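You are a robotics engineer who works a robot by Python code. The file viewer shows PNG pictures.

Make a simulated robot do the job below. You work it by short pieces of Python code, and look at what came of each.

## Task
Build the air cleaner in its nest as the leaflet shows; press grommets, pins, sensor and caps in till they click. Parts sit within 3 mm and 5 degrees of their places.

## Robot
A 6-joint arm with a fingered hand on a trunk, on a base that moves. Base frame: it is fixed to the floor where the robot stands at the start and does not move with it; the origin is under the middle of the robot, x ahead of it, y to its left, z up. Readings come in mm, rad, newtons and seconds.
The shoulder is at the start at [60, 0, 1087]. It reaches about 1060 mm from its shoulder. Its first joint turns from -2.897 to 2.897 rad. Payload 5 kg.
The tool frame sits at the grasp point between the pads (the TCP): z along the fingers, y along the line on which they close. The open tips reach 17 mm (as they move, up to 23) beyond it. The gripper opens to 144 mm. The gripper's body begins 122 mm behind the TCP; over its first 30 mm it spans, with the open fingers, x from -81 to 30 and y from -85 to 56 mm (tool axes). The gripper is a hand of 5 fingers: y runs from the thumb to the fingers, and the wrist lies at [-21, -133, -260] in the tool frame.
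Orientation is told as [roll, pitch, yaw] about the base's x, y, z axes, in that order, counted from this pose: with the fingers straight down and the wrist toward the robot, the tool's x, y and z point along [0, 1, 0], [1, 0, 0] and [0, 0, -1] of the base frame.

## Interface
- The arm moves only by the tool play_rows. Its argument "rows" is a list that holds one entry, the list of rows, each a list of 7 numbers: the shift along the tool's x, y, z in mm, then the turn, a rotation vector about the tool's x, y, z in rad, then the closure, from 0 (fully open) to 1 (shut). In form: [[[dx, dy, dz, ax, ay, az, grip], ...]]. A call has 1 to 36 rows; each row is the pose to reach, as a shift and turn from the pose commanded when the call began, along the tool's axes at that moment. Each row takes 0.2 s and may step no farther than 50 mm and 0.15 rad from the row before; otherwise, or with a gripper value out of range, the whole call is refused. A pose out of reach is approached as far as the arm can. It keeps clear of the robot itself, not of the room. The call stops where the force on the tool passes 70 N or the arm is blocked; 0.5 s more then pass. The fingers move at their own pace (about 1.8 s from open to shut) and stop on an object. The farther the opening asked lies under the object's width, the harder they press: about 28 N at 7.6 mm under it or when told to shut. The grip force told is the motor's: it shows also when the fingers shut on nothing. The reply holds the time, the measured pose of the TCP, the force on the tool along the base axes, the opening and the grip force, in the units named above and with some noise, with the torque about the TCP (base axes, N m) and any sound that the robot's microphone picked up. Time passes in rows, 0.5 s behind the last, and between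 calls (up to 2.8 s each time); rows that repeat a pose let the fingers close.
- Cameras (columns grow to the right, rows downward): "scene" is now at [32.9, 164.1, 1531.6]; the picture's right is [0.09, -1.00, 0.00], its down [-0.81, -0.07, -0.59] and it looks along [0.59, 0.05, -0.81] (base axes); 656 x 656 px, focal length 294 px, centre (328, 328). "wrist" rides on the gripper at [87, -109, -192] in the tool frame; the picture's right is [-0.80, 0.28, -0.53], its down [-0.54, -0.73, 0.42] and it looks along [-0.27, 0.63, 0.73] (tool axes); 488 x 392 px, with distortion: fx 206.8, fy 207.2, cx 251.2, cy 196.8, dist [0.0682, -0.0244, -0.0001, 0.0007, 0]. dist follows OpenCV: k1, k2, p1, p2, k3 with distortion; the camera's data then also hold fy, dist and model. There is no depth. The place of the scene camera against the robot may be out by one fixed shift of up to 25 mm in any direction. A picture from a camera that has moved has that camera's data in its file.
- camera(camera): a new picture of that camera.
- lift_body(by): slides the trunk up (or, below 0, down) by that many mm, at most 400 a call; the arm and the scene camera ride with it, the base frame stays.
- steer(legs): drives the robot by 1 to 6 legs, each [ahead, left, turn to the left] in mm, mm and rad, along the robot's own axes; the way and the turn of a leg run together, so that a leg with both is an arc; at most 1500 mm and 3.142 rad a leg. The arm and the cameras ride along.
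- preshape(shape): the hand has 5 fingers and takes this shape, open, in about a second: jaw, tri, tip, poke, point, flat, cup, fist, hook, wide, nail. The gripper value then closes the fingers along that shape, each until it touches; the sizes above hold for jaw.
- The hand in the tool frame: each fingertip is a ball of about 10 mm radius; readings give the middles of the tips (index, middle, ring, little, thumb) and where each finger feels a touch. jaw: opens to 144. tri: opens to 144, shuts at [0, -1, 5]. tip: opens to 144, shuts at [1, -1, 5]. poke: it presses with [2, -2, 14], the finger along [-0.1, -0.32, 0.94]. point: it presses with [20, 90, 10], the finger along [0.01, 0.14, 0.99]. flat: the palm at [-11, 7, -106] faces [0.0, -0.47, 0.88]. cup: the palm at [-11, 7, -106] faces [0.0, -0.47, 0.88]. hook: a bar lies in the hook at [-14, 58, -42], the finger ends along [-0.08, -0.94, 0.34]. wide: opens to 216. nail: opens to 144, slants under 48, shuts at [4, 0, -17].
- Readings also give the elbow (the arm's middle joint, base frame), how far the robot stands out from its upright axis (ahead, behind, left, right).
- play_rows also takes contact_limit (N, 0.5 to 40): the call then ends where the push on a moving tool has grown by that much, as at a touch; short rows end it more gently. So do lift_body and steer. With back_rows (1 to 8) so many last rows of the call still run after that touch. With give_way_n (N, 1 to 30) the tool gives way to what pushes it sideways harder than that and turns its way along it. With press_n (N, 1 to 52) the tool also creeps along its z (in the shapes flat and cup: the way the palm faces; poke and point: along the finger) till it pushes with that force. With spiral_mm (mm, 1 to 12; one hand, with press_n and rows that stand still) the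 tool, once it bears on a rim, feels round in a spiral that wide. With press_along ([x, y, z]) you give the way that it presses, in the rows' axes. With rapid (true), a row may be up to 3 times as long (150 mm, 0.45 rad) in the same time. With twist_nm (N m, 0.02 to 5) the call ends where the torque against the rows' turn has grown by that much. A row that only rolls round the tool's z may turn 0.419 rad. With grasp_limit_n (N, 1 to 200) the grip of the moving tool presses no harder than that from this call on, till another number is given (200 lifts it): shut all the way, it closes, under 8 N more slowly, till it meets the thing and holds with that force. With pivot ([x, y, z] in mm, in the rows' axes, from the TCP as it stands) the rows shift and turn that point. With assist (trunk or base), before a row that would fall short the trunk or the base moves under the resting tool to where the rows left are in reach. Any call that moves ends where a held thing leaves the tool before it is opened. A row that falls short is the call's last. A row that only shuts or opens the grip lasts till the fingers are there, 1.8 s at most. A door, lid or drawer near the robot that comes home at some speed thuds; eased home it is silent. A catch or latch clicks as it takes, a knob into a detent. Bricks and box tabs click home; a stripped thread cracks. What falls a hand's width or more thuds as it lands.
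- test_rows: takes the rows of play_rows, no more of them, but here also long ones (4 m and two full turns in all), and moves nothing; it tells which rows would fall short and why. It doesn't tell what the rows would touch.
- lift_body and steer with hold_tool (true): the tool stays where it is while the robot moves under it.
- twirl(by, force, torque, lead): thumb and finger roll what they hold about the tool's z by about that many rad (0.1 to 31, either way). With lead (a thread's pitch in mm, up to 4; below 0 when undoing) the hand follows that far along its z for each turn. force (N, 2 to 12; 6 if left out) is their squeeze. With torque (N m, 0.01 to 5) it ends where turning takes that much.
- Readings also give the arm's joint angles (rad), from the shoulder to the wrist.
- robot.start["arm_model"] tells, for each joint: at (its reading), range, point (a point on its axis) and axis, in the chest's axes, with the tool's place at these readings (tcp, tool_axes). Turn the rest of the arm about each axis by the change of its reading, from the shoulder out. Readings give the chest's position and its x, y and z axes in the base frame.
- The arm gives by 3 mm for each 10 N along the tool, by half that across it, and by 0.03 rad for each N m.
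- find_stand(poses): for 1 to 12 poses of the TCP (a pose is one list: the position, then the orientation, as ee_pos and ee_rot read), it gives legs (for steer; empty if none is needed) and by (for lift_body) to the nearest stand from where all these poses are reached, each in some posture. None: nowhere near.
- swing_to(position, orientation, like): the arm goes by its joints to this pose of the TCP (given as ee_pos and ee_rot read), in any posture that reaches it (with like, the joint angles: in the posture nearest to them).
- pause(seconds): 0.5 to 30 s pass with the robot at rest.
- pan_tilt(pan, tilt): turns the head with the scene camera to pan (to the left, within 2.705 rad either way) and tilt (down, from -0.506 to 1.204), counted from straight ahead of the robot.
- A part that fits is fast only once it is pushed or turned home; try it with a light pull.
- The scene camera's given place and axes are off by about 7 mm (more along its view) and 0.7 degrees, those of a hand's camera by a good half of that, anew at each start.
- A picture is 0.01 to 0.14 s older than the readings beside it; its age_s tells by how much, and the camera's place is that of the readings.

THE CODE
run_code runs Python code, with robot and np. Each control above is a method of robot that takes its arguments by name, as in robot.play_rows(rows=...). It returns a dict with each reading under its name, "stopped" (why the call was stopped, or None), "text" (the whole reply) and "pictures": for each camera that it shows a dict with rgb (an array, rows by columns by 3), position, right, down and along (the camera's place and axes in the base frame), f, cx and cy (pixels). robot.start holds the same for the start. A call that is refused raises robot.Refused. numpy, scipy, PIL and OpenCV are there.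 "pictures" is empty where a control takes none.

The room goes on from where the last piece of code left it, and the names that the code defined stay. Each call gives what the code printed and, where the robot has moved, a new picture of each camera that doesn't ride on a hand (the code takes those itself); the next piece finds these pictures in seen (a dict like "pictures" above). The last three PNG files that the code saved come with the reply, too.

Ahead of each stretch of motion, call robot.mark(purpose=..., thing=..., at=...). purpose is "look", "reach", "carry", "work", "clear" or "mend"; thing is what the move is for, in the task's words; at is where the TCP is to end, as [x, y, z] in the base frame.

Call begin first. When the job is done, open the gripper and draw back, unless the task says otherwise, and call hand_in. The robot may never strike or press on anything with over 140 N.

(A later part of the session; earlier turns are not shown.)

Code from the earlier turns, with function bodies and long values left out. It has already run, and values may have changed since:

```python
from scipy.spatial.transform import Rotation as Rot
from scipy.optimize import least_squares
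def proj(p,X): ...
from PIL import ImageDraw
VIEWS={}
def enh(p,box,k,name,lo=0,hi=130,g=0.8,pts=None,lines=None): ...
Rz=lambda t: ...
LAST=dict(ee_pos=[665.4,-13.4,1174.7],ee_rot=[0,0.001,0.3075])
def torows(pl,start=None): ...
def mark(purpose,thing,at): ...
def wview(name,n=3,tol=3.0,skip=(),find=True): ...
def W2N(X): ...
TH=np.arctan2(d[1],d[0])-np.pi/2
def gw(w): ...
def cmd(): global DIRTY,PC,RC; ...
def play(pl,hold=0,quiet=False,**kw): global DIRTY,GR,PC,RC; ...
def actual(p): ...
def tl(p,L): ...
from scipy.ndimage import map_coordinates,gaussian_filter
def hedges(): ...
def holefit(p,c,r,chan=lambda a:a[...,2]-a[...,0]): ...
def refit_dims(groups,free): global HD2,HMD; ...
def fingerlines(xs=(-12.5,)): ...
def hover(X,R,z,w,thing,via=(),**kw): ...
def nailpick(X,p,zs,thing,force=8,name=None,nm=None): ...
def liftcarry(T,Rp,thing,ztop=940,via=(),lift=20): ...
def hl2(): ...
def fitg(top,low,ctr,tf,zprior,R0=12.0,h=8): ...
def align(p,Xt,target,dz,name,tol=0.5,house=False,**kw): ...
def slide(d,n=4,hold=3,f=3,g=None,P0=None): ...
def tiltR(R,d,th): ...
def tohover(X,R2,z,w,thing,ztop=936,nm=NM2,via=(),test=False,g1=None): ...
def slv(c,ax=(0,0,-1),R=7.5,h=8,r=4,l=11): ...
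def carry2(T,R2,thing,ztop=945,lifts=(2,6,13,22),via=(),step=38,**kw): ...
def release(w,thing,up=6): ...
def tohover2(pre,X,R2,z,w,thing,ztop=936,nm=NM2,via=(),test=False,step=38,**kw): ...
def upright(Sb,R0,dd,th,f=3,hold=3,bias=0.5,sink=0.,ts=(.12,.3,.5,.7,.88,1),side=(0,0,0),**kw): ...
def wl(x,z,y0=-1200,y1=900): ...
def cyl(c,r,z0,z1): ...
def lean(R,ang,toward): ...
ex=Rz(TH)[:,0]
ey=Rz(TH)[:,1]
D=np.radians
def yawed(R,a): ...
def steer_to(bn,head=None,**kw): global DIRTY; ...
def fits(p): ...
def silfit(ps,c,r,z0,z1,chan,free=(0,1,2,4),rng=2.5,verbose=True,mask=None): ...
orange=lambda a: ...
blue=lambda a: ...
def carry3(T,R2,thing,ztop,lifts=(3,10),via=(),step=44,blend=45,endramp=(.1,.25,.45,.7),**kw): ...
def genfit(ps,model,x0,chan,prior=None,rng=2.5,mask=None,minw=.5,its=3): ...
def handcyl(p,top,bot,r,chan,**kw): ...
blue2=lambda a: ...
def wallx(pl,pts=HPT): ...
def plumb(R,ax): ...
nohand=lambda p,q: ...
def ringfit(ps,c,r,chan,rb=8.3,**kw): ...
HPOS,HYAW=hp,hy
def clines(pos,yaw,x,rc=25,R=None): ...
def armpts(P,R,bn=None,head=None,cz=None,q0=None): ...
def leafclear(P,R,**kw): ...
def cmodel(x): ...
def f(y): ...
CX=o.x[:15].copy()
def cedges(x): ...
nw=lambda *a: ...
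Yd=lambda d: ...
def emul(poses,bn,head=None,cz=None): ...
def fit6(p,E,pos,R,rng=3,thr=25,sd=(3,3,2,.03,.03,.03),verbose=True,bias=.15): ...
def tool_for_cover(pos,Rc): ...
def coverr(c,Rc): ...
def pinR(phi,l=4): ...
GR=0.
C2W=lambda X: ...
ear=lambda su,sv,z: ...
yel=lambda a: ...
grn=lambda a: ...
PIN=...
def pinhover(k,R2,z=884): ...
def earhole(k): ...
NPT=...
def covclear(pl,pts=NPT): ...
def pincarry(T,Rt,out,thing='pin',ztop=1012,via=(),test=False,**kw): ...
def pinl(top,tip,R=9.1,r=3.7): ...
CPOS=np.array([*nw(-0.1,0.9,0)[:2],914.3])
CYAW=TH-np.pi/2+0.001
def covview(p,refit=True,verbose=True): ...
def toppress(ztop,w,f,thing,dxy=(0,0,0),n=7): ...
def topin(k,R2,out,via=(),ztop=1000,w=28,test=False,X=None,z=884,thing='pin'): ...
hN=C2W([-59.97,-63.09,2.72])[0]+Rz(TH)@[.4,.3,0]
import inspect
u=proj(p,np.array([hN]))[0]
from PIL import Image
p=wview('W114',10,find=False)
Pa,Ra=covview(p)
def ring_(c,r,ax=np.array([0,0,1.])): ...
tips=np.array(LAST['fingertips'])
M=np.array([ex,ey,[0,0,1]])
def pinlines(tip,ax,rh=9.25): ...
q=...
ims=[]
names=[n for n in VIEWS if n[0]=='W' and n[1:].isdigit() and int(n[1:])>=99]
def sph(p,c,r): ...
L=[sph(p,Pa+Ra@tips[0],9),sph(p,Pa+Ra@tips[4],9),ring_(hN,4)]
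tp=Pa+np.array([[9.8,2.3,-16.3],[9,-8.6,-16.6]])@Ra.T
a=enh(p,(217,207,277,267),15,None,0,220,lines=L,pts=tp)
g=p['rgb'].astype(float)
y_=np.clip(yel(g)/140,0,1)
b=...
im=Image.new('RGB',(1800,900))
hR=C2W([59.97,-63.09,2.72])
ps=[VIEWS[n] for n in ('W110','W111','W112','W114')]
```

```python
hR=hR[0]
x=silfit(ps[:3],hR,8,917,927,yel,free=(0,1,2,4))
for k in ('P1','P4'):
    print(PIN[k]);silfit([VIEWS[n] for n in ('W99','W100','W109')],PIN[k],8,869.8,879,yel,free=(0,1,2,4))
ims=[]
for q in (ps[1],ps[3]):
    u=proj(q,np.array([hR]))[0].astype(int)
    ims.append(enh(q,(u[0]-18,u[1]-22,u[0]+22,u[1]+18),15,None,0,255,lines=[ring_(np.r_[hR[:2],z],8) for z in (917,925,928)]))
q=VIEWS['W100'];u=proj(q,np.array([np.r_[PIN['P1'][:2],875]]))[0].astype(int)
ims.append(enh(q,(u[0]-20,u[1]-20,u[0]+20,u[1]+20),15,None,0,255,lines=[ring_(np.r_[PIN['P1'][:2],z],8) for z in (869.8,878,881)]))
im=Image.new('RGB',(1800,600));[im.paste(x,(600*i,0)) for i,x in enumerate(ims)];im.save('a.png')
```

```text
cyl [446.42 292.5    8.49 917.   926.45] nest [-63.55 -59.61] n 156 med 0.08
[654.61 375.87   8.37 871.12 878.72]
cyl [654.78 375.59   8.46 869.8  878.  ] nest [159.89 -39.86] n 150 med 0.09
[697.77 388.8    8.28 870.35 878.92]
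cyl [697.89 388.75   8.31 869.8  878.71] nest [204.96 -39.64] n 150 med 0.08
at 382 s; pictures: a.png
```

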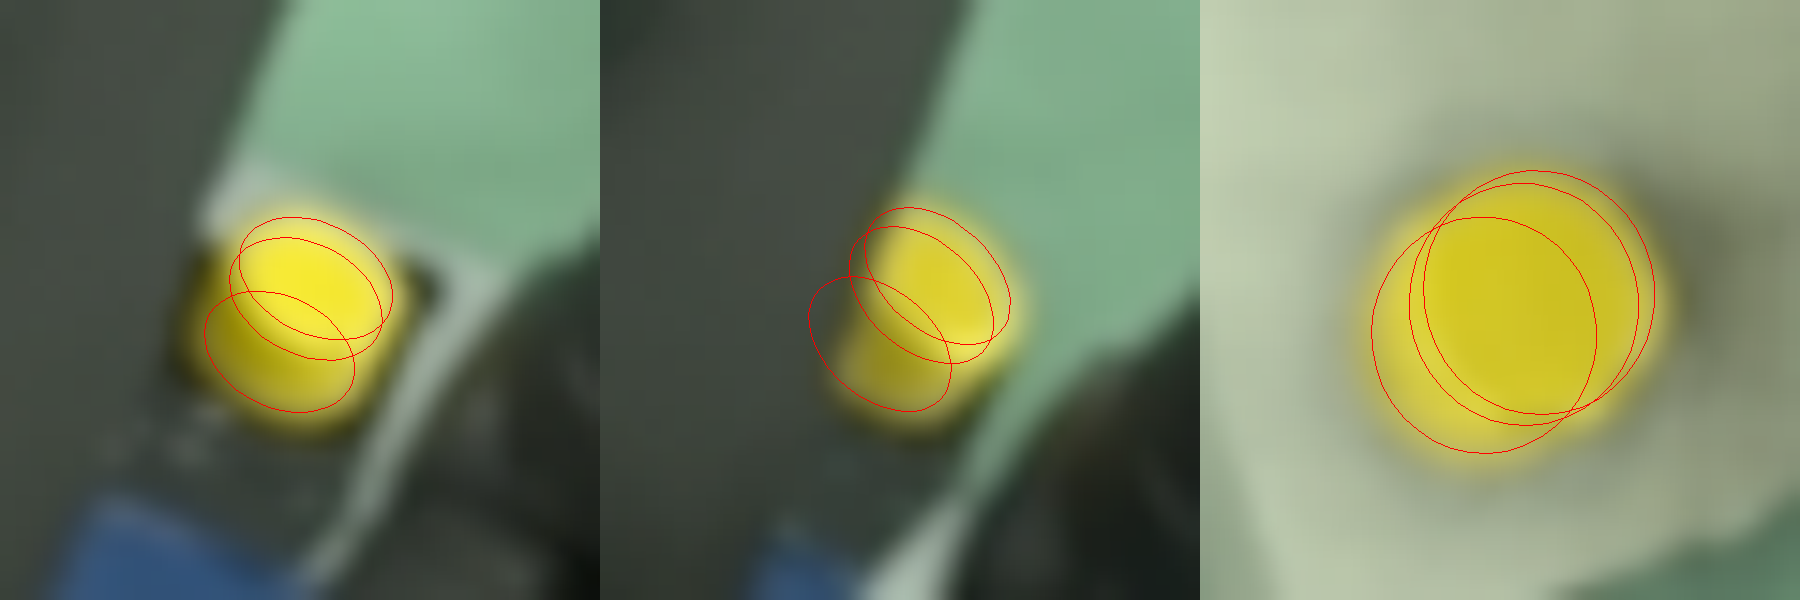

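```python
from scipy.spatial import ConvexHull
EP=np.array([(430,262),(470,265),(510,290),(545,335),(560,380),(548,425),(325,556),(360,570),(390,564)])/15+[217,207]-.5
tipW=Pa+tips[[0,4]]@Ra.T
def pinax(x): return M.T@np.array([np.sin(x[3]),np.sin(x[4]),np.sqrt(1-np.sin(x[3])**2-np.sin(x[4])**2)])
def sdist(U,pts):
    h=ConvexHull(U);return (pts@h.equations[:,:2].T+h.equations[:,2]).max(1)
def res(x,wt=1,stem=False):
    ax=pinax(x);c=hN+M.T@x[:3]
    U=proj(p,np.r_[ring_(c,8.5,ax),ring_(c-10*ax,8.5,ax)]);d=sdist(U,EP)
    if stem:
        U2=proj(p,np.r_[ring_(c-10*ax,3.75,ax),ring_(c-24.5*ax,3.75,ax)]);d=np.minimum(d,sdist(U2,EP))
    r=list((d-.4)/.3)
    for t_,b_ in zip(tp,tipW):
        v=t_-c;h=-v@ax;rad=v+h*ax;r.append(wt*(np.linalg.norm(rad)-8.0)/1.0);r.append(wt*(h-np.clip(h,0,10)))
        n_=(b_-t_)/np.linalg.norm(b_-t_);r+=list(wt*(rad/np.linalg.norm(rad)-n_)/.25)
    return np.array(r)
ims=[]
for stem in (False,True):
  sols=[]
  for i in range(14):
    x0=np.r_[np.random.randn(2)*3+[3,0],20+np.random.randn()*4,np.random.randn(2)*.2];o=least_squares(res,x0,args=(1,stem),bounds=([-20,-20,0,-.7,-.7],[20,20,40,.7,.7]));sols.append((o.cost,o.x))
  sols.sort(key=lambda t:t[0])
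  for c_,x in sols[:14:4]: print(stem,round(c_,1),x[:3],np.degrees(x[3:]),'tip',x[:3]-24.5*M@pinax(x))
  x=sols[0][1];ax=pinax(x);c=hN+M.T@x[:3]
  ims.append(enh(p,(217,207,277,267),15,None,0,220,lines=[ring_(c,8.5,ax),ring_(c-10*ax,8.5,ax),ring_(c-24.5*ax,3.75,ax)]))
im=Image.new('RGB',(1800,900));[im.paste(x,(900*i,0)) for i,x in enumerate(ims)];im.save('a.png')
```

```text
False 13.4 [ 4.33  2.32 23.05] [12.96 -2.6 ] tip [-1.17  3.43 -0.8 ]
False 13.4 [ 4.33  2.32 23.05] [12.96 -2.6 ] tip [-1.17  3.43 -0.8 ]
False 13.4 [ 4.17  2.18 22.74] [12.15 -2.17] tip [-0.99  3.11 -1.19]
False 13.7 [ 3.91  1.77 22.1 ] [11.72 -2.68] tip [-1.06  2.92 -1.86]
True 1.5 [ 3.5   0.58 20.43] [12.71  1.81] tip [-1.89 -0.19 -3.46]
True 1.5 [ 3.5   0.58 20.43] [12.71  1.81] tip [-1.89 -0.19 -3.46]
True 1.5 [ 3.5   0.58 20.43] [12.71  1.81] tip [-1.89 -0.19 -3.46]
True 1.5 [ 3.5   0.58 20.43] [12.71  1.81] tip [-1.89 -0.19 -3.46]
at 382 s; pictures: a.png
```

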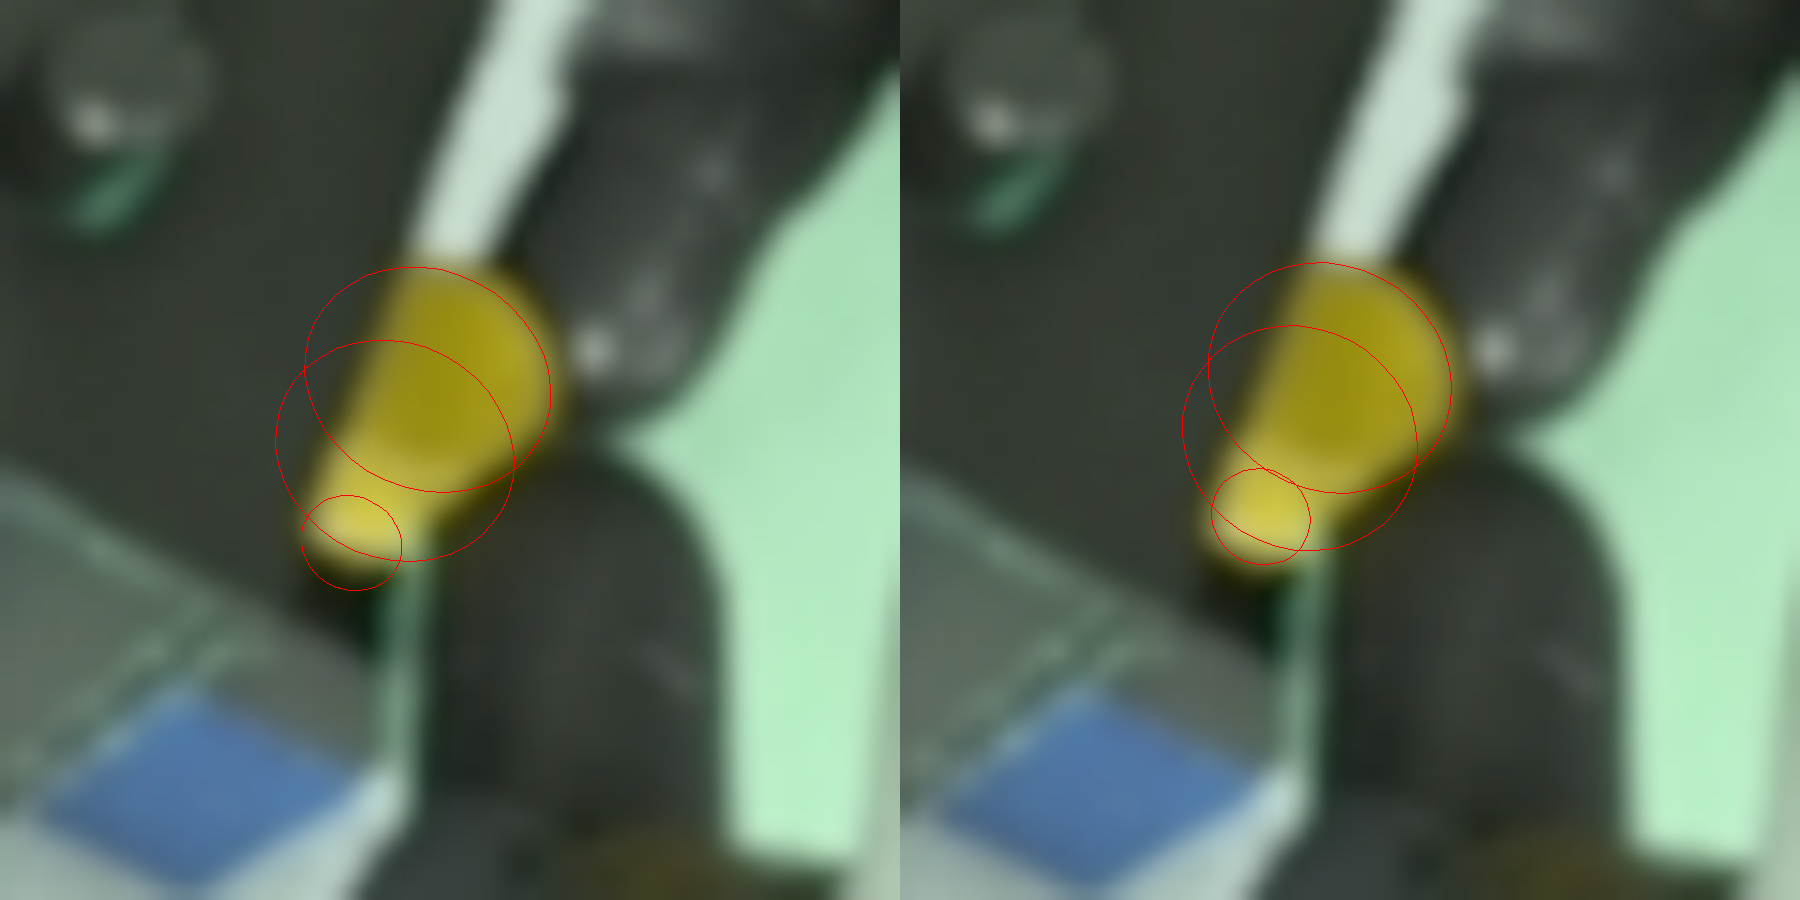

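```python
P,R=cmd();pm=np.array([4.05,-3.7,-16.7])
Rg=pinR(-94,9)
c0=P+R@pm;c1=hN+M.T@np.array([2.7-.6,1.2-1.4,20.5-.2])
print(M@(c0-hN),M@(c1-hN))
def mix(R0,R1,t): return R0@Rot.from_rotvec(t*Rot.from_matrix(R0.T@R1).as_rotvec()).as_matrix()
pl=[]
for t,tz,w in ((.05,.55,9),(.4,.8,13),(.75,.95,14),(1,1,14),(1,1,14)):
    Ri=mix(R,Rg,t);c=c0+(c1-c0)*[t,t,tz];pl.append((c-Ri@pm,Ri,gw(w)))
print([covclear([q]) for q in pl],[covclear([q],NPT[1:]) for q in pl],covclear([(P,R,1)]))
print(robot.test_rows(rows=[torows(pl,cmd())])['text'].split('\n')[0])
print(NPT)
```

```text
[-5.04 -0.57 14.58] [ 2.1 -0.2 20.3]
[(5.9, 0, 1), (3.3, 0, 1), (0.6, 0, 1), (-1.2, 0, 1), (-1.2, 0, 1)] [(5.9, 0, 0), (3.3, 0, 0), (0.6, 0, 0), (-1.2, 0, 0), (-1.2, 0, 0)] (6.3, 0, 3)
every row is in reach
[[   4.5   -2.    18.     5. ]
 [   4.5   -2.    -6.    10. ]
 [   4.5   13.   -16.    10. ]
 [   6.    39.   -20.    10. ]
 [  10.    64.   -50.    12. ]
 [  17.    50.  -100.    14. ]
 [   3.   -18.   -18.    11. ]
 [   2.   -50.   -24.    13. ]
 [   2.   -66.   -55.    16. ]
 [   5.   -50.  -110.    30. ]
 [ -13.    25.   -48.    11. ]
 [ -35.    25.   -50.    11. ]
 [ -55.    20.   -60.    11. ]
 [ -13.   -10.   -60.    11. ]
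 [  87.  -109.  -192.    35. ]
 [  30.    56.  -122.     0. ]
 [  30.   -85.  -122.     0. ]
 [ -81.    56.  -122.     0. ]
 [ -81.   -85.  -122.     0. ]]
at 382 s; pictures: scene
```

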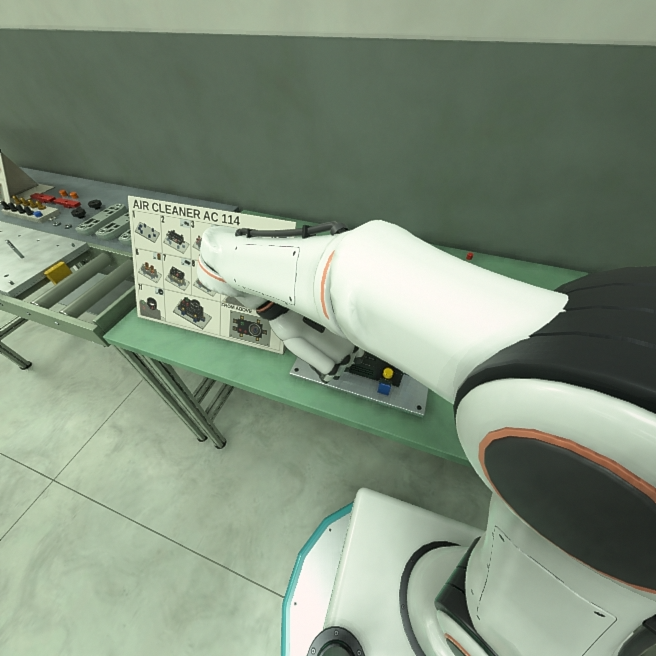

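```python
pl=[(P_-ex*.4*i/4,R_,g) for i,(P_,R_,g) in enumerate(pl)]
mark('mend','pin',pl[-1][0])
r=play(pl+[(pl[-1][0],pl[-1][1],1.0)]*3,grasp_limit_n=8)
p=wview('W115',6,find=False);Pa,Ra=covview(p)
tips=np.array(LAST['fingertips']);print((Pa+tips[[0,4]]@Ra.T-hN)@M.T)
enh(p,(217,207,277,267),15,'a.png',0,220,lines=[ring_(hN,4)])
```

```text
t 384.5 pos [413.5, 404.8, 921.1] rot [0.158, -0.002, -1.351] F [-0.8, 0.3, 1.6] T [0.02, -0.02, 0.01] w 12.6 gf 8.1 q [-1.042, 0.222, 0.0, 1.768, -1.098, 2.1, 2.096] chest z 969.9  
  >> ['mean force: [-1.23, 0.65, 1.38]', 'touch: [[6.5, 7.3, -15.8], -, -, -, [4.6, -9.9, -16.8]]', "joints allow a turn about the tool's z of: [1.222, -2.269]"]
   err [-0.07  0.08  0.93] [-1.75 -1.34 -1.69] tips [4.7, 15.3, -16.0] [2.5, -19.2, -18.0]
fit6 n 104 [ 0.31 -1.69 -0.41] [-2.04  4.08 -1.7 ] bias -0.05 med 0.08 sd [0.16 0.3  0.59 3.48 2.37 1.44]
[[  1.05 -17.49  20.84]
 [  0.97  17.1   22.42]]
at 384 s; pictures: scene, a.png
```

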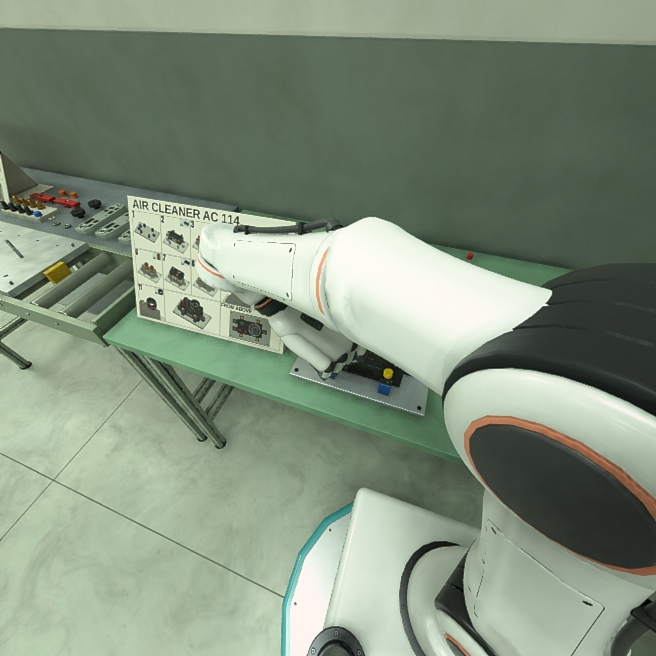

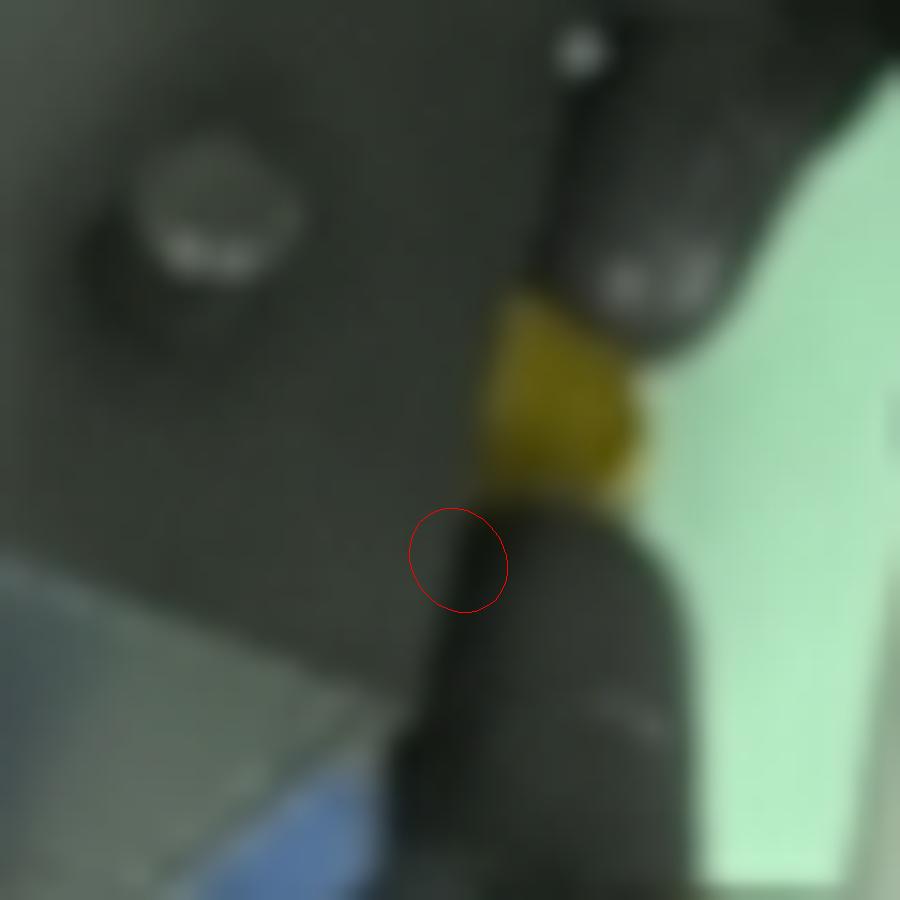

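```python
P,R=cmd();piv=hN+M.T@np.array([-0.6,0.5,0.]);Sb=Ra.T@(piv-Pa);print(Sb)
R2=lean(R,D(12),-ex);print(M@R[:,2],M@R2[:,2])
S0=P+R@Sb;pl=[]
for t in (.12,.3,.5,.7,.88,1):
    Ri=mix(R,R2,t);pl.append((S0+[0,0,.5*(1-t)]-Ri@Sb,Ri,GR))
print(robot.test_rows(rows=[torows(pl,cmd())])['text'].split('\n')[0],M@(pl[-1][0]+pl[-1][1]@np.array([7.5,-1.5,-16])-hN))
```

```text
[-1.53 -2.55  4.08]
[ 0.16 -0.01 -0.99] [ 0.36 -0.01 -0.93]
every row is in reach [ 0.51 -2.64 20.87]
at 384 s; pictures: scene
```

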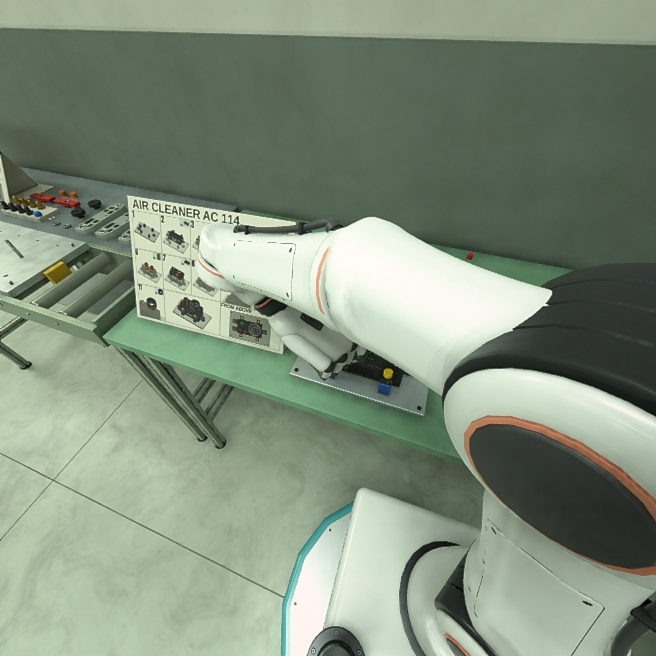

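```python
mark('work','pin',pl[-1][0]-[0,0,8])
r=play(pl,hold=3,press_n=2.5,press_along=list(R.T@[0,0,-1]))
p=wview('W116',8,find=False);Pa,Ra=covview(p)
tips=np.array(LAST['fingertips']);print((Pa+tips[[0,4]]@Ra.T-hN)@M.T)
a=enh(p,(217,207,277,267),15,None,0,200,lines=[ring_(hN,4)]);b=enh(p,(217,207,277,267),15,None,0,120)
im=Image.new('RGB',(1800,900));im.paste(a,(0,0));im.paste(b,(900,0));im.save('a.png')
```

```text
t 386.4 pos [411.6, 403.2, 921.8] rot [0.365, 0.019, -1.35] F [-0.7, 0.9, 1.8] T [0.02, 0.01, -0.03] w 11.6 gf 8.3 q [-1.136, 0.173, 0.0, 1.874, -1.145, 1.995, 2.37] chest z 969.9  
  >> ['mean force: [-0.58, 1.16, 2.41]', 'touch: [[6.5, 7.4, -16.0], -, -, -, [4.6, -11.9, -16.9]]', "joints allow a turn about the tool's z of: [0.873, -1.92]"]
   err [-1.11 -1.26  1.58] [ 4.16  1.99 -2.2 ] tips [4.3, 15.5, -15.5] [1.6, -18.9, -18.2]
fit6 n 154 [ 0.18 -3.42  0.12] [-0.52  9.24 -0.47] bias 0.25 med 0.12 sd [0.26 0.41 0.58 2.04 2.46 1.07]
[[ -4.31 -16.99  19.7 ]
 [ -5.4   17.54  21.82]]
at 386 s; pictures: scene, a.png
```

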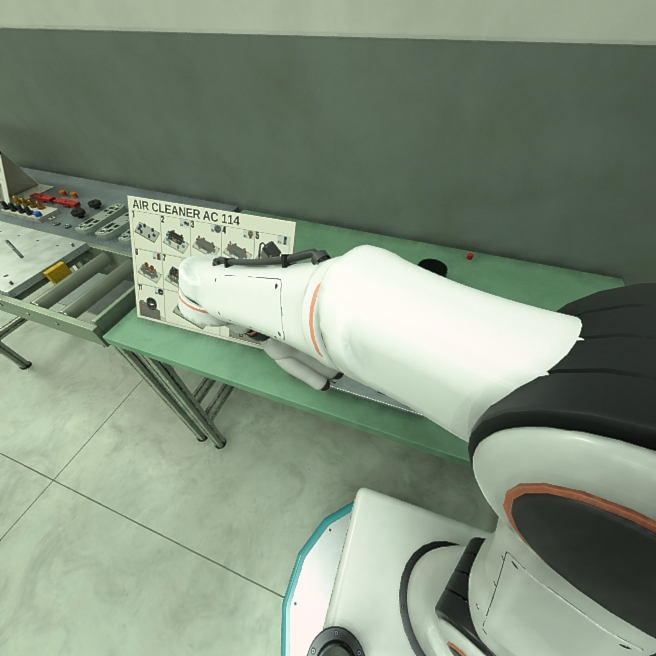

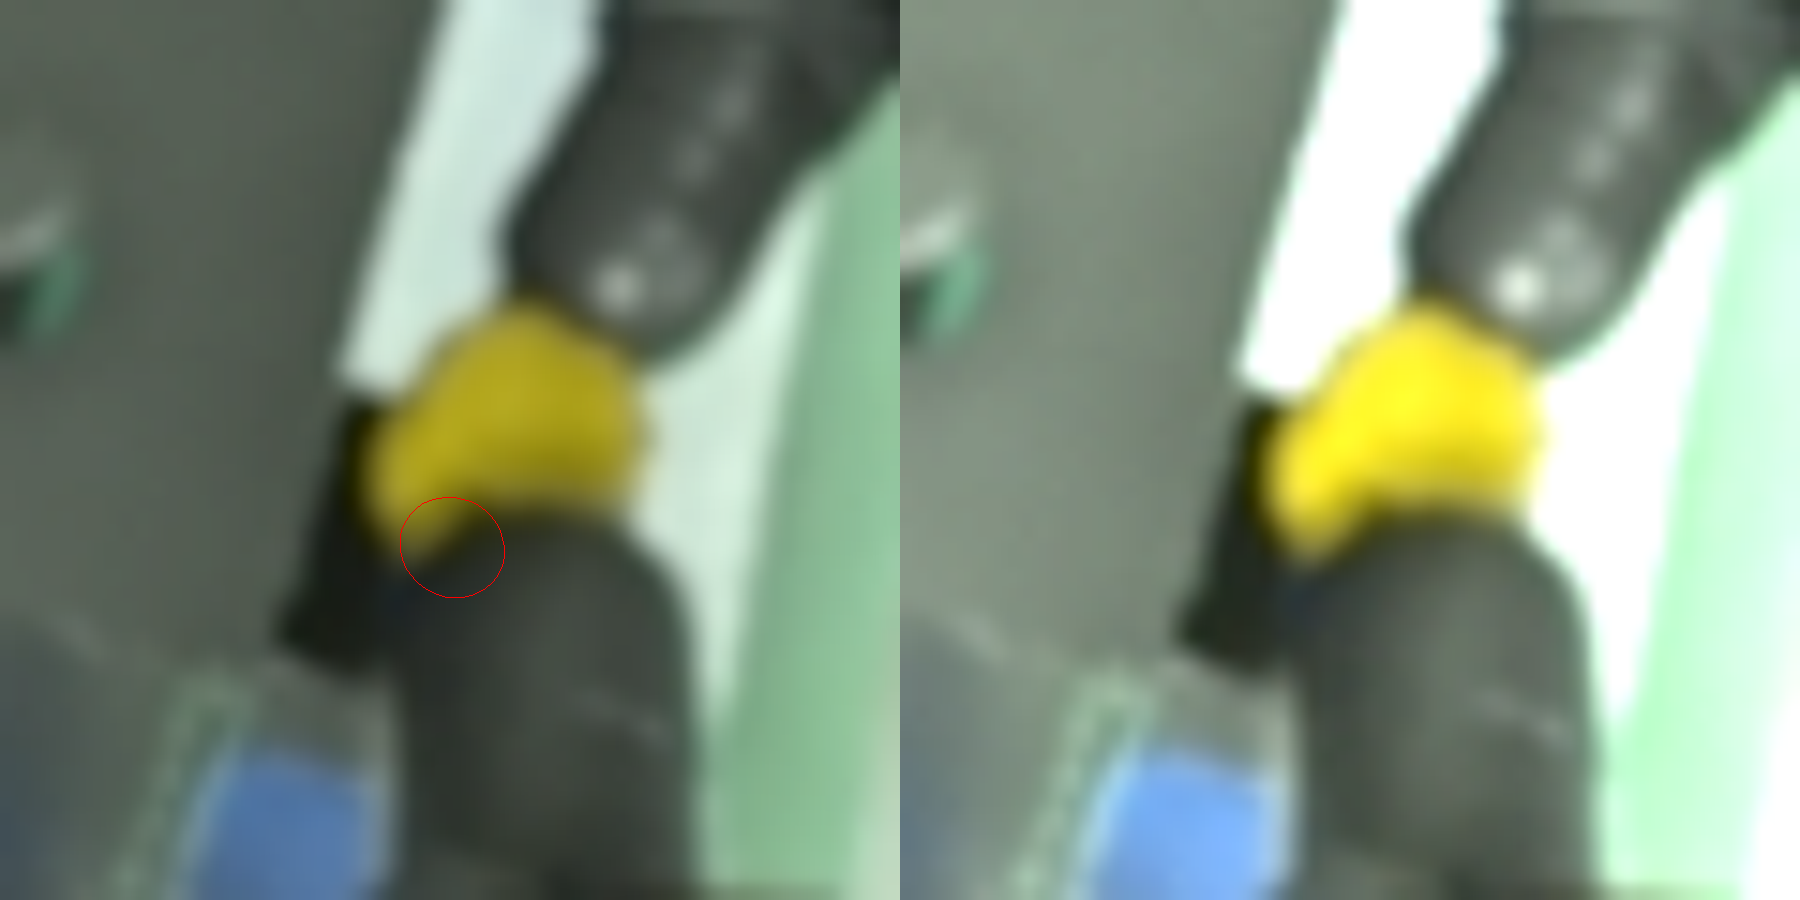

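```python
E=cedges(CX[3:]);Lc=[np.linspace(a_,b_,8)@Rz(CYAW).T+CPOS for a_,b_,n_ in E]+clines(CPOS,CYAW,CX[3:])[6:]
a=enh(p,(130,90,300,290),6,None,0,160,lines=Lc);b=enh(p,(130,90,300,290),6,None,0,160)
im=Image.new('RGB',(2040,1200));im.paste(a,(0,0));im.paste(b,(1020,0));im.save('a.png')
```

```text
at 386 s; pictures: none, as the robot has not moved
```

```python
im.resize((1700,1000),Image.LANCZOS).save('b.png')
```

```text
at 386 s; pictures: b.png
```

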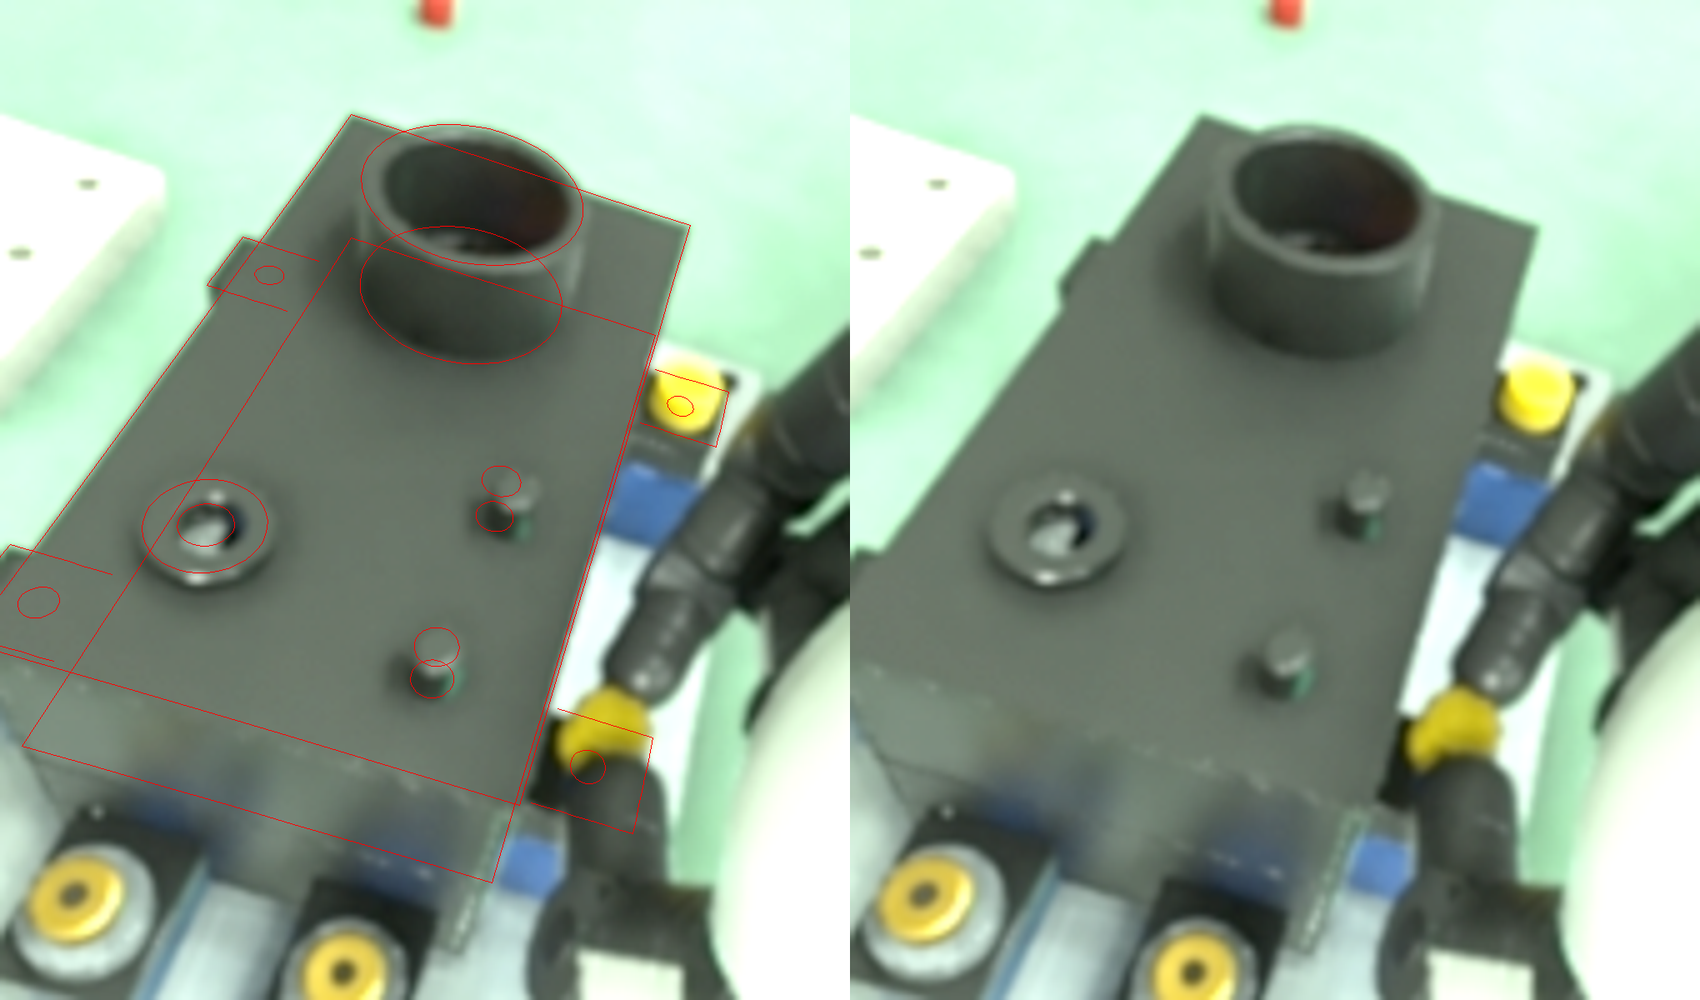

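```python
def headfit(q,x0,ref,touch=None,show=None,rh=8.5,hh=10,free=(0,1,2,3,4),prior=None):
    g=gaussian_filter(yel(q['rgb'].astype(float)),.4);Pq,Rq=actual(q);x=np.array(x0,float)
    balls=Pq+q['tips'][[0,4]]@Rq.T;bu=proj(q,balls)
    def model(x):
        ax=pinax(x);c=ref+M.T@x[:3];return np.r_[ring_(c,rh,ax)[:-1],ring_(c-hh*ax,rh,ax)[:-1]]
    for it in range(4):
        U=proj(q,model(x));h=ConvexHull(U).vertices;O=[]
        for i,j in zip(h,np.roll(h,-1)):
            d=U[j]-U[i];L=np.linalg.norm(d);n=np.array([d[1],-d[0]])/L;k=max(1,int(L/1.2))
            for t in (np.arange(k)+.5)/k:
                u=U[i]+t*d
                if np.linalg.norm(u-bu[0])<10.5 or np.linalg.norm(u-bu[1]-[1,0])<13.5: continue
                s_=np.arange(-2.5,2.51,.1);pr=map_coordinates(g,[u[1]+s_*n[1],u[0]+s_*n[0]],order=1);w=-np.gradient(pr)
                if w.max()<.8: continue
                w=np.clip(w-w.max()*.4,0,None);O.append(u+n*(w*s_).sum()/w.sum())
        O=np.array(O)
        def f(y):
            xx=x.copy();xx[list(free)]=y;r=list(sdist(proj(q,model(xx)),O)/.3);ax=pinax(xx);c=ref+M.T@xx[:3]
            for b_ in balls:
                v=b_-c;h_=v@ax;r+=[(np.linalg.norm(v-h_*ax)-17.3)/.5,(h_+1)/2.5]
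            if prior is not None: r+=prior(xx)
            return np.array(r)
        o=least_squares(f,x[list(free)],loss='soft_l1');x[list(free)]=o.x
    ax=pinax(x);c=ref+M.T@x[:3]
    print(q['name'],'top',x[:3],'tilt',np.degrees(x[3:]),'tip',x[:3]-24.5*M@ax,'n',len(O),'cost %.1f'%o.cost,'tool top',Rq.T@(c-Pq),'ax',Rq.T@ax,'sd',np.sqrt(np.diag(np.linalg.pinv(o.jac.T@o.jac))))
    return x,enh(q,(222,212,272,262),12,None,0,200,lines=[ring_(c,rh,ax),ring_(c-hh*ax,rh,ax),ring_(c-24.5*ax,3.75,ax),ring_(ref,4)])
ims=[]
for n,x0 in (('W110',[-9,0,32,-.3,0]),('W112',[-7,0,22,-.3,0]),('W116',[-2,0,21,0,0])):
    q=VIEWS[n]
    if n!='W116':
        Pq,Rq=actual(q);x0=np.r_[M@(Pq+Rq@[4.5,-2.9,-15.5]-hN),-.29,0]
    x,im=headfit(q,x0,hN);ims.append(im)
im=Image.new('RGB',(1800,600));[im.paste(x_,(600*i,0)) for i,x_ in enumerate(ims)];im.save('a.png')
```

```text
W110 top [-3.77  3.29 31.63] tilt [-10.73  -7.41] tip [0.8  6.45 7.77] n 22 cost 19.8 tool top [  5.69  -4.33 -15.64] ax [ 0.12  0.13 -0.98] sd [0.27 0.42 0.86 0.05 0.09]
W112 top [-6.54  1.56 22.63] tilt [-14.35  -3.92] tip [-0.47  3.23 -1.05] n 21 cost 13.5 tool top [  6.08  -4.3  -16.15] ax [ 0.05  0.07 -1.  ] sd [0.3  0.47 0.97 0.06 0.1 ]
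W116 top [-1.84  0.23 19.63] tilt [-6.34  3.22] tip [ 0.87 -1.14 -4.68] n 19 cost 3.7 tool top [  5.34  -1.85 -14.69] ax [ 0.26 -0.07 -0.96] sd [0.21 0.39 0.95 0.03 0.06]
at 386 s; pictures: a.png
```

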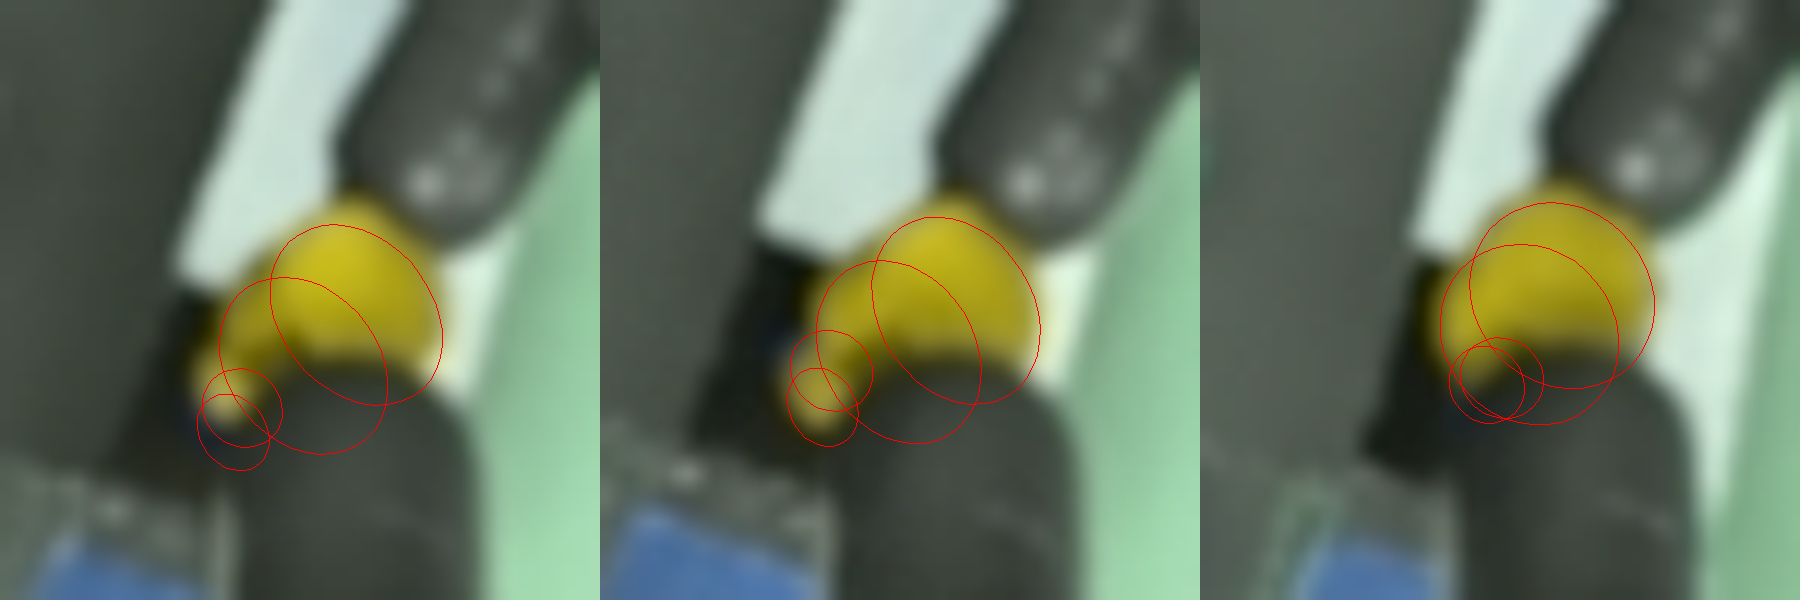

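```python
P,R=cmd();print(M@(P-hN),M@(np.array(LAST['ee_pos'])-hN))
offs=[(.6,0),(1.3,.2),(2.0,.6),(1.6,1.1),(1.0,.5),(1.5,-.2),(1.9,.3),(1.5,.4)]
pl=[(P+ex*a_+ey*b_,R,GR) for a_,b_ in offs]
mark('work','pin',pl[-1][0]-[0,0,6])
r=play(pl,hold=2,press_n=4.5,press_along=list(R.T@[0,0,-1]))
p=wview('W117',6,find=False);Pa,Ra=covview(p)
x,im=headfit(p,np.r_[M@(Pa+Ra@[5.3,-1.85,-14.7]-hN),0,0],hN);im.save('a.png')
```

```text
[-1.45 -3.94  2.69] [-2.27 -4.69  4.8 ]
t 388.6 pos [412.3, 403.9, 919.3] rot [0.365, 0.019, -1.35] F [-1.3, 1.4, 4.5] T [0.01, 0.04, -0.01] w 12.4 gf 7.7 q [-1.133, 0.176, 0.0, 1.871, -1.143, 1.991, 2.37] chest z 970.0  
  >> ['mean force: [-1.13, 2.1, 4.51]', 'touch: [[5.8, 7.9, -15.7], -, -, -, [3.9, -10.8, -16.9]]', "joints allow a turn about the tool's z of: [0.873, -1.92]"]
   err [-1.19 -1.06 -0.39] [ 4.08  2.04 -2.31] tips [5.0, 13.5, -16.5] [0.5, -19.7, -17.6]
fit6 n 150 [-1.07 -2.88 -0.8 ] [0.28 6.15 0.33] bias 0.09 med 0.10 sd [0.19 0.32 0.35 2.14 2.21 1.18]
W117 top [ 0.16  1.55 20.8 ] tilt [-2.5   5.07] tip [ 1.23 -0.62 -3.58] n 18 cost 1.7 tool top [  6.09  -3.57 -17.08] ax [ 0.31 -0.1  -0.94] sd [0.19 0.52 0.93 0.03 0.06]
at 389 s; pictures: scene, a.png
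```

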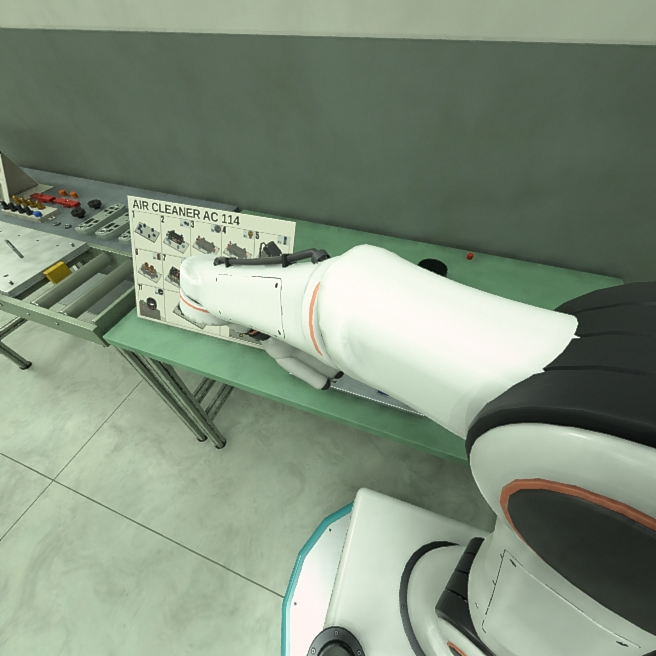

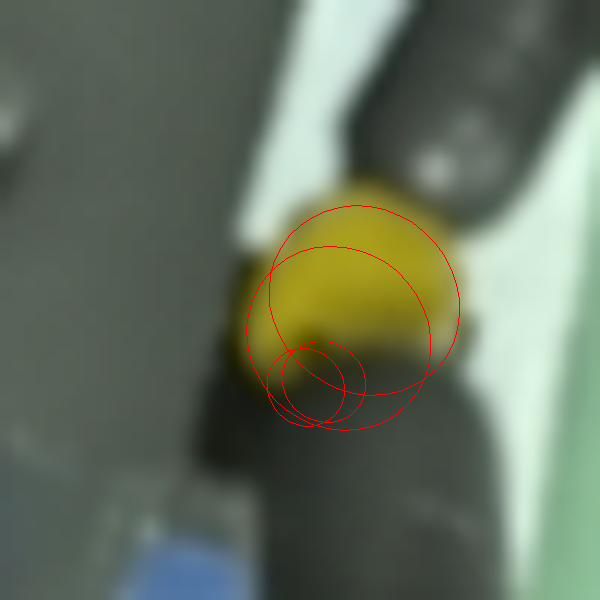

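```python
for n in ['W102','W103','W104','W105','W106','W107','W108']:
    q=VIEWS[n];Pq,Rq=actual(q);print(n,M@(q['ee']-hR),M@(Pq-hR),'lean',np.degrees(np.arcsin(M@Rq[:,2]))[:2],'balls',M@(Pq+Rq@q['tips'][[0,4]].mean(0)-hR))
for n in ['W110','W111','W112','W114','W115','W116','W117']:
    q=VIEWS[n];Pq,Rq=actual(q);print(n,M@(q['ee']-hN),M@(Pq-hN),'lean',np.degrees(np.arcsin(M@Rq[:,2]))[:2],'balls',M@(Pq+Rq@q['tips'][[0,4]].mean(0)-hN))
print(W2N(HPOS),HYAW-TH,W2N(CPOS),CYAW-TH)
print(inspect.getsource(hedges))
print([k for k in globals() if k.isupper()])
```

```text
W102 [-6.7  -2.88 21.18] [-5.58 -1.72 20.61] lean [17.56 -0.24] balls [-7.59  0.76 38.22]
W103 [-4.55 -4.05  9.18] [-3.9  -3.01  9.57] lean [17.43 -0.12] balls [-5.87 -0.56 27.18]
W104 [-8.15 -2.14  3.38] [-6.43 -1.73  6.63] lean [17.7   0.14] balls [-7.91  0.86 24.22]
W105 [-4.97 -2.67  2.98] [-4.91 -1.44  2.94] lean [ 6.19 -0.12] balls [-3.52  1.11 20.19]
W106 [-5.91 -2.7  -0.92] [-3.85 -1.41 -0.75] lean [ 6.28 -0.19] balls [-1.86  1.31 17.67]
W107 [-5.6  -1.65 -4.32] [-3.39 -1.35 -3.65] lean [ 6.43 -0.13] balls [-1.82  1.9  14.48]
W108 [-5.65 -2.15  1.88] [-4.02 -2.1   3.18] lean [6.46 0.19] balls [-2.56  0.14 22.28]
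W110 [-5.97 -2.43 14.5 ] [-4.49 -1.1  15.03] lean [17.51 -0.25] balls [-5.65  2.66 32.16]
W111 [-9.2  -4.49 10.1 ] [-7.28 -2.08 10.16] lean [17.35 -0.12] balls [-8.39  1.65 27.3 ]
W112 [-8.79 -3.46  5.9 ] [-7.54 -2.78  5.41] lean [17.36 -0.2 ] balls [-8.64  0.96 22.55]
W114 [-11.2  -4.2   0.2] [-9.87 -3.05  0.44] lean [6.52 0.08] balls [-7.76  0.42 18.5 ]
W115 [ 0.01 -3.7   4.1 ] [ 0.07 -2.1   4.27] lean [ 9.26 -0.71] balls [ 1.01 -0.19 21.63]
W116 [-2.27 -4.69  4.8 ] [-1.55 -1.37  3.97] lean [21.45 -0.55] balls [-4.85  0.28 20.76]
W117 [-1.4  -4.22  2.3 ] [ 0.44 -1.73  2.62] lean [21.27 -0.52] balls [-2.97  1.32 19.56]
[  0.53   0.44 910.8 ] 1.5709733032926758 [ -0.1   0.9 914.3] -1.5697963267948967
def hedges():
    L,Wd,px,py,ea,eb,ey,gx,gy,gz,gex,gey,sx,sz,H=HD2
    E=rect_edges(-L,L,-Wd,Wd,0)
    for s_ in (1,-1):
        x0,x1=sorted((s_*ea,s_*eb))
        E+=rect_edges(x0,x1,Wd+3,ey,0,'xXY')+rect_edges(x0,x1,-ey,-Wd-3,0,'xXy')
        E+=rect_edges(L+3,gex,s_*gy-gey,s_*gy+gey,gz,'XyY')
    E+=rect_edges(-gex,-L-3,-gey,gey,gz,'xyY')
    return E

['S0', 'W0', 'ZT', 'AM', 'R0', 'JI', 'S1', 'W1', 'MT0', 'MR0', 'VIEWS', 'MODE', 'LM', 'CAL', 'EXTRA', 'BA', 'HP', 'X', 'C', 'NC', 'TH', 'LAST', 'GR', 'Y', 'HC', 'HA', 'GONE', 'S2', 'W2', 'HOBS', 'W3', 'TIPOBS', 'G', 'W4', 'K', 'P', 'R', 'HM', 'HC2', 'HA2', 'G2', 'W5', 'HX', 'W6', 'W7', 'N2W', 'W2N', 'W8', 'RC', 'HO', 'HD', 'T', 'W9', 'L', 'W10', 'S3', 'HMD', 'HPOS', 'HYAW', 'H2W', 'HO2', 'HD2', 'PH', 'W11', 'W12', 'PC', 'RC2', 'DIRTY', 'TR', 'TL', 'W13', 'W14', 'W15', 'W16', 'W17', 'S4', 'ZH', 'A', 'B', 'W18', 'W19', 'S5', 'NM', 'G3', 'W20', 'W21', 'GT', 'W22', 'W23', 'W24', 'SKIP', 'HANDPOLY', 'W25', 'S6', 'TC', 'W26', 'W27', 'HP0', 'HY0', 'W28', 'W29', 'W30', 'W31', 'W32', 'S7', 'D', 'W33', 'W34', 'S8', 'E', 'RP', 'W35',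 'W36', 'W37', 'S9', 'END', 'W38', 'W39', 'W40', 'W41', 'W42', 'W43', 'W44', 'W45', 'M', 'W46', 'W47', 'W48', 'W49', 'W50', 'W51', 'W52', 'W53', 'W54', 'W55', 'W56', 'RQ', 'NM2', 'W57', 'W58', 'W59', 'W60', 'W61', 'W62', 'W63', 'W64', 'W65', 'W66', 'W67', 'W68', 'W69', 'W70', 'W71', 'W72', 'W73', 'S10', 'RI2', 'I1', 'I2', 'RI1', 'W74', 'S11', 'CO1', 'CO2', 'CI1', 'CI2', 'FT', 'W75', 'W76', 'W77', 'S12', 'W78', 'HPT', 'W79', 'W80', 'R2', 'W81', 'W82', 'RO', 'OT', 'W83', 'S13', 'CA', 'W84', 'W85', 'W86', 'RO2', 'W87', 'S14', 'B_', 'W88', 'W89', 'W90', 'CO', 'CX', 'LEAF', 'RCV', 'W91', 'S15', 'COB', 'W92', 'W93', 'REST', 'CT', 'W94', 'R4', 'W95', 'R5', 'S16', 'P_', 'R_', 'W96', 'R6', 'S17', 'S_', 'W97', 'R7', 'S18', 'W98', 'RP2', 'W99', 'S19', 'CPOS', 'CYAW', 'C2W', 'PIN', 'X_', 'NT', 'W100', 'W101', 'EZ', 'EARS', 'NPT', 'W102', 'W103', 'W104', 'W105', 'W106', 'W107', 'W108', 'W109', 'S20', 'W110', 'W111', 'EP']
at 389 s; pictures: none, as the robot has not moved
```

```python
P,R=cmd();print(M@(P-hN),M@(np.array(LAST['ee_pos'])-hN))
offs=[(0,0.2),(0,.5),(0,.7),(-.3,.7),(0,.5),(.2,.3)]
pl=[(P+ex*a_+ey*b_,R,GR) for a_,b_ in offs]
mark('work','pin',pl[-1][0]-[0,0,6])
r=play(pl,hold=1,press_n=8,press_along=list(R.T@[0,0,-1]),grasp_limit_n=16)
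p=wview('W118',6,find=False);Pa,Ra=covview(p)
x,im=headfit(p,np.r_[M@(Pa+Ra@[6,-3,-17]-hN),0,0],hN);im.save('a.png')
```

```text
[ 0.12 -3.88  1.36] [-1.4  -4.22  2.3 ]
t 390.2 pos [412.4, 404.6, 915.3] rot [0.365, 0.017, -1.348] F [-1.0, -0.1, 6.5] T [0.0, -0.03, 0.02] w 11.1 gf 16.0 q [-1.134, 0.183, 0.0, 1.874, -1.138, 1.979, 2.382] chest z 970.0  
  >> ['touch: [[6.7, 8.2, -16.0], -, -, -, [4.2, -9.9, -16.0]]', "joints allow a turn about the tool's z of: [0.873, -1.92]"]
   err [-1.36 -0.4  -3.06] [ 2.12  1.6  -0.34] tips [5.0, 13.5, -16.5] [1.6, -17.7, -17.8]
fit6 n 145 [-0.68 -2.79 -0.59] [-0.94  6.9   1.69] bias 0.08 med 0.09 sd [0.24 0.45 0.38 2.25 2.1  1.12]
W118 top [ 0.01  1.65 17.07] tilt [-3.39  0.76] tip [ 1.46  1.32 -7.39] n 15 cost 5.5 tool top [  6.19  -2.91 -17.57] ax [ 0.31 -0.03 -0.95] sd [0.25 0.94 1.33 0.03 0.08]
at 390 s; pictures: scene, a.png
```

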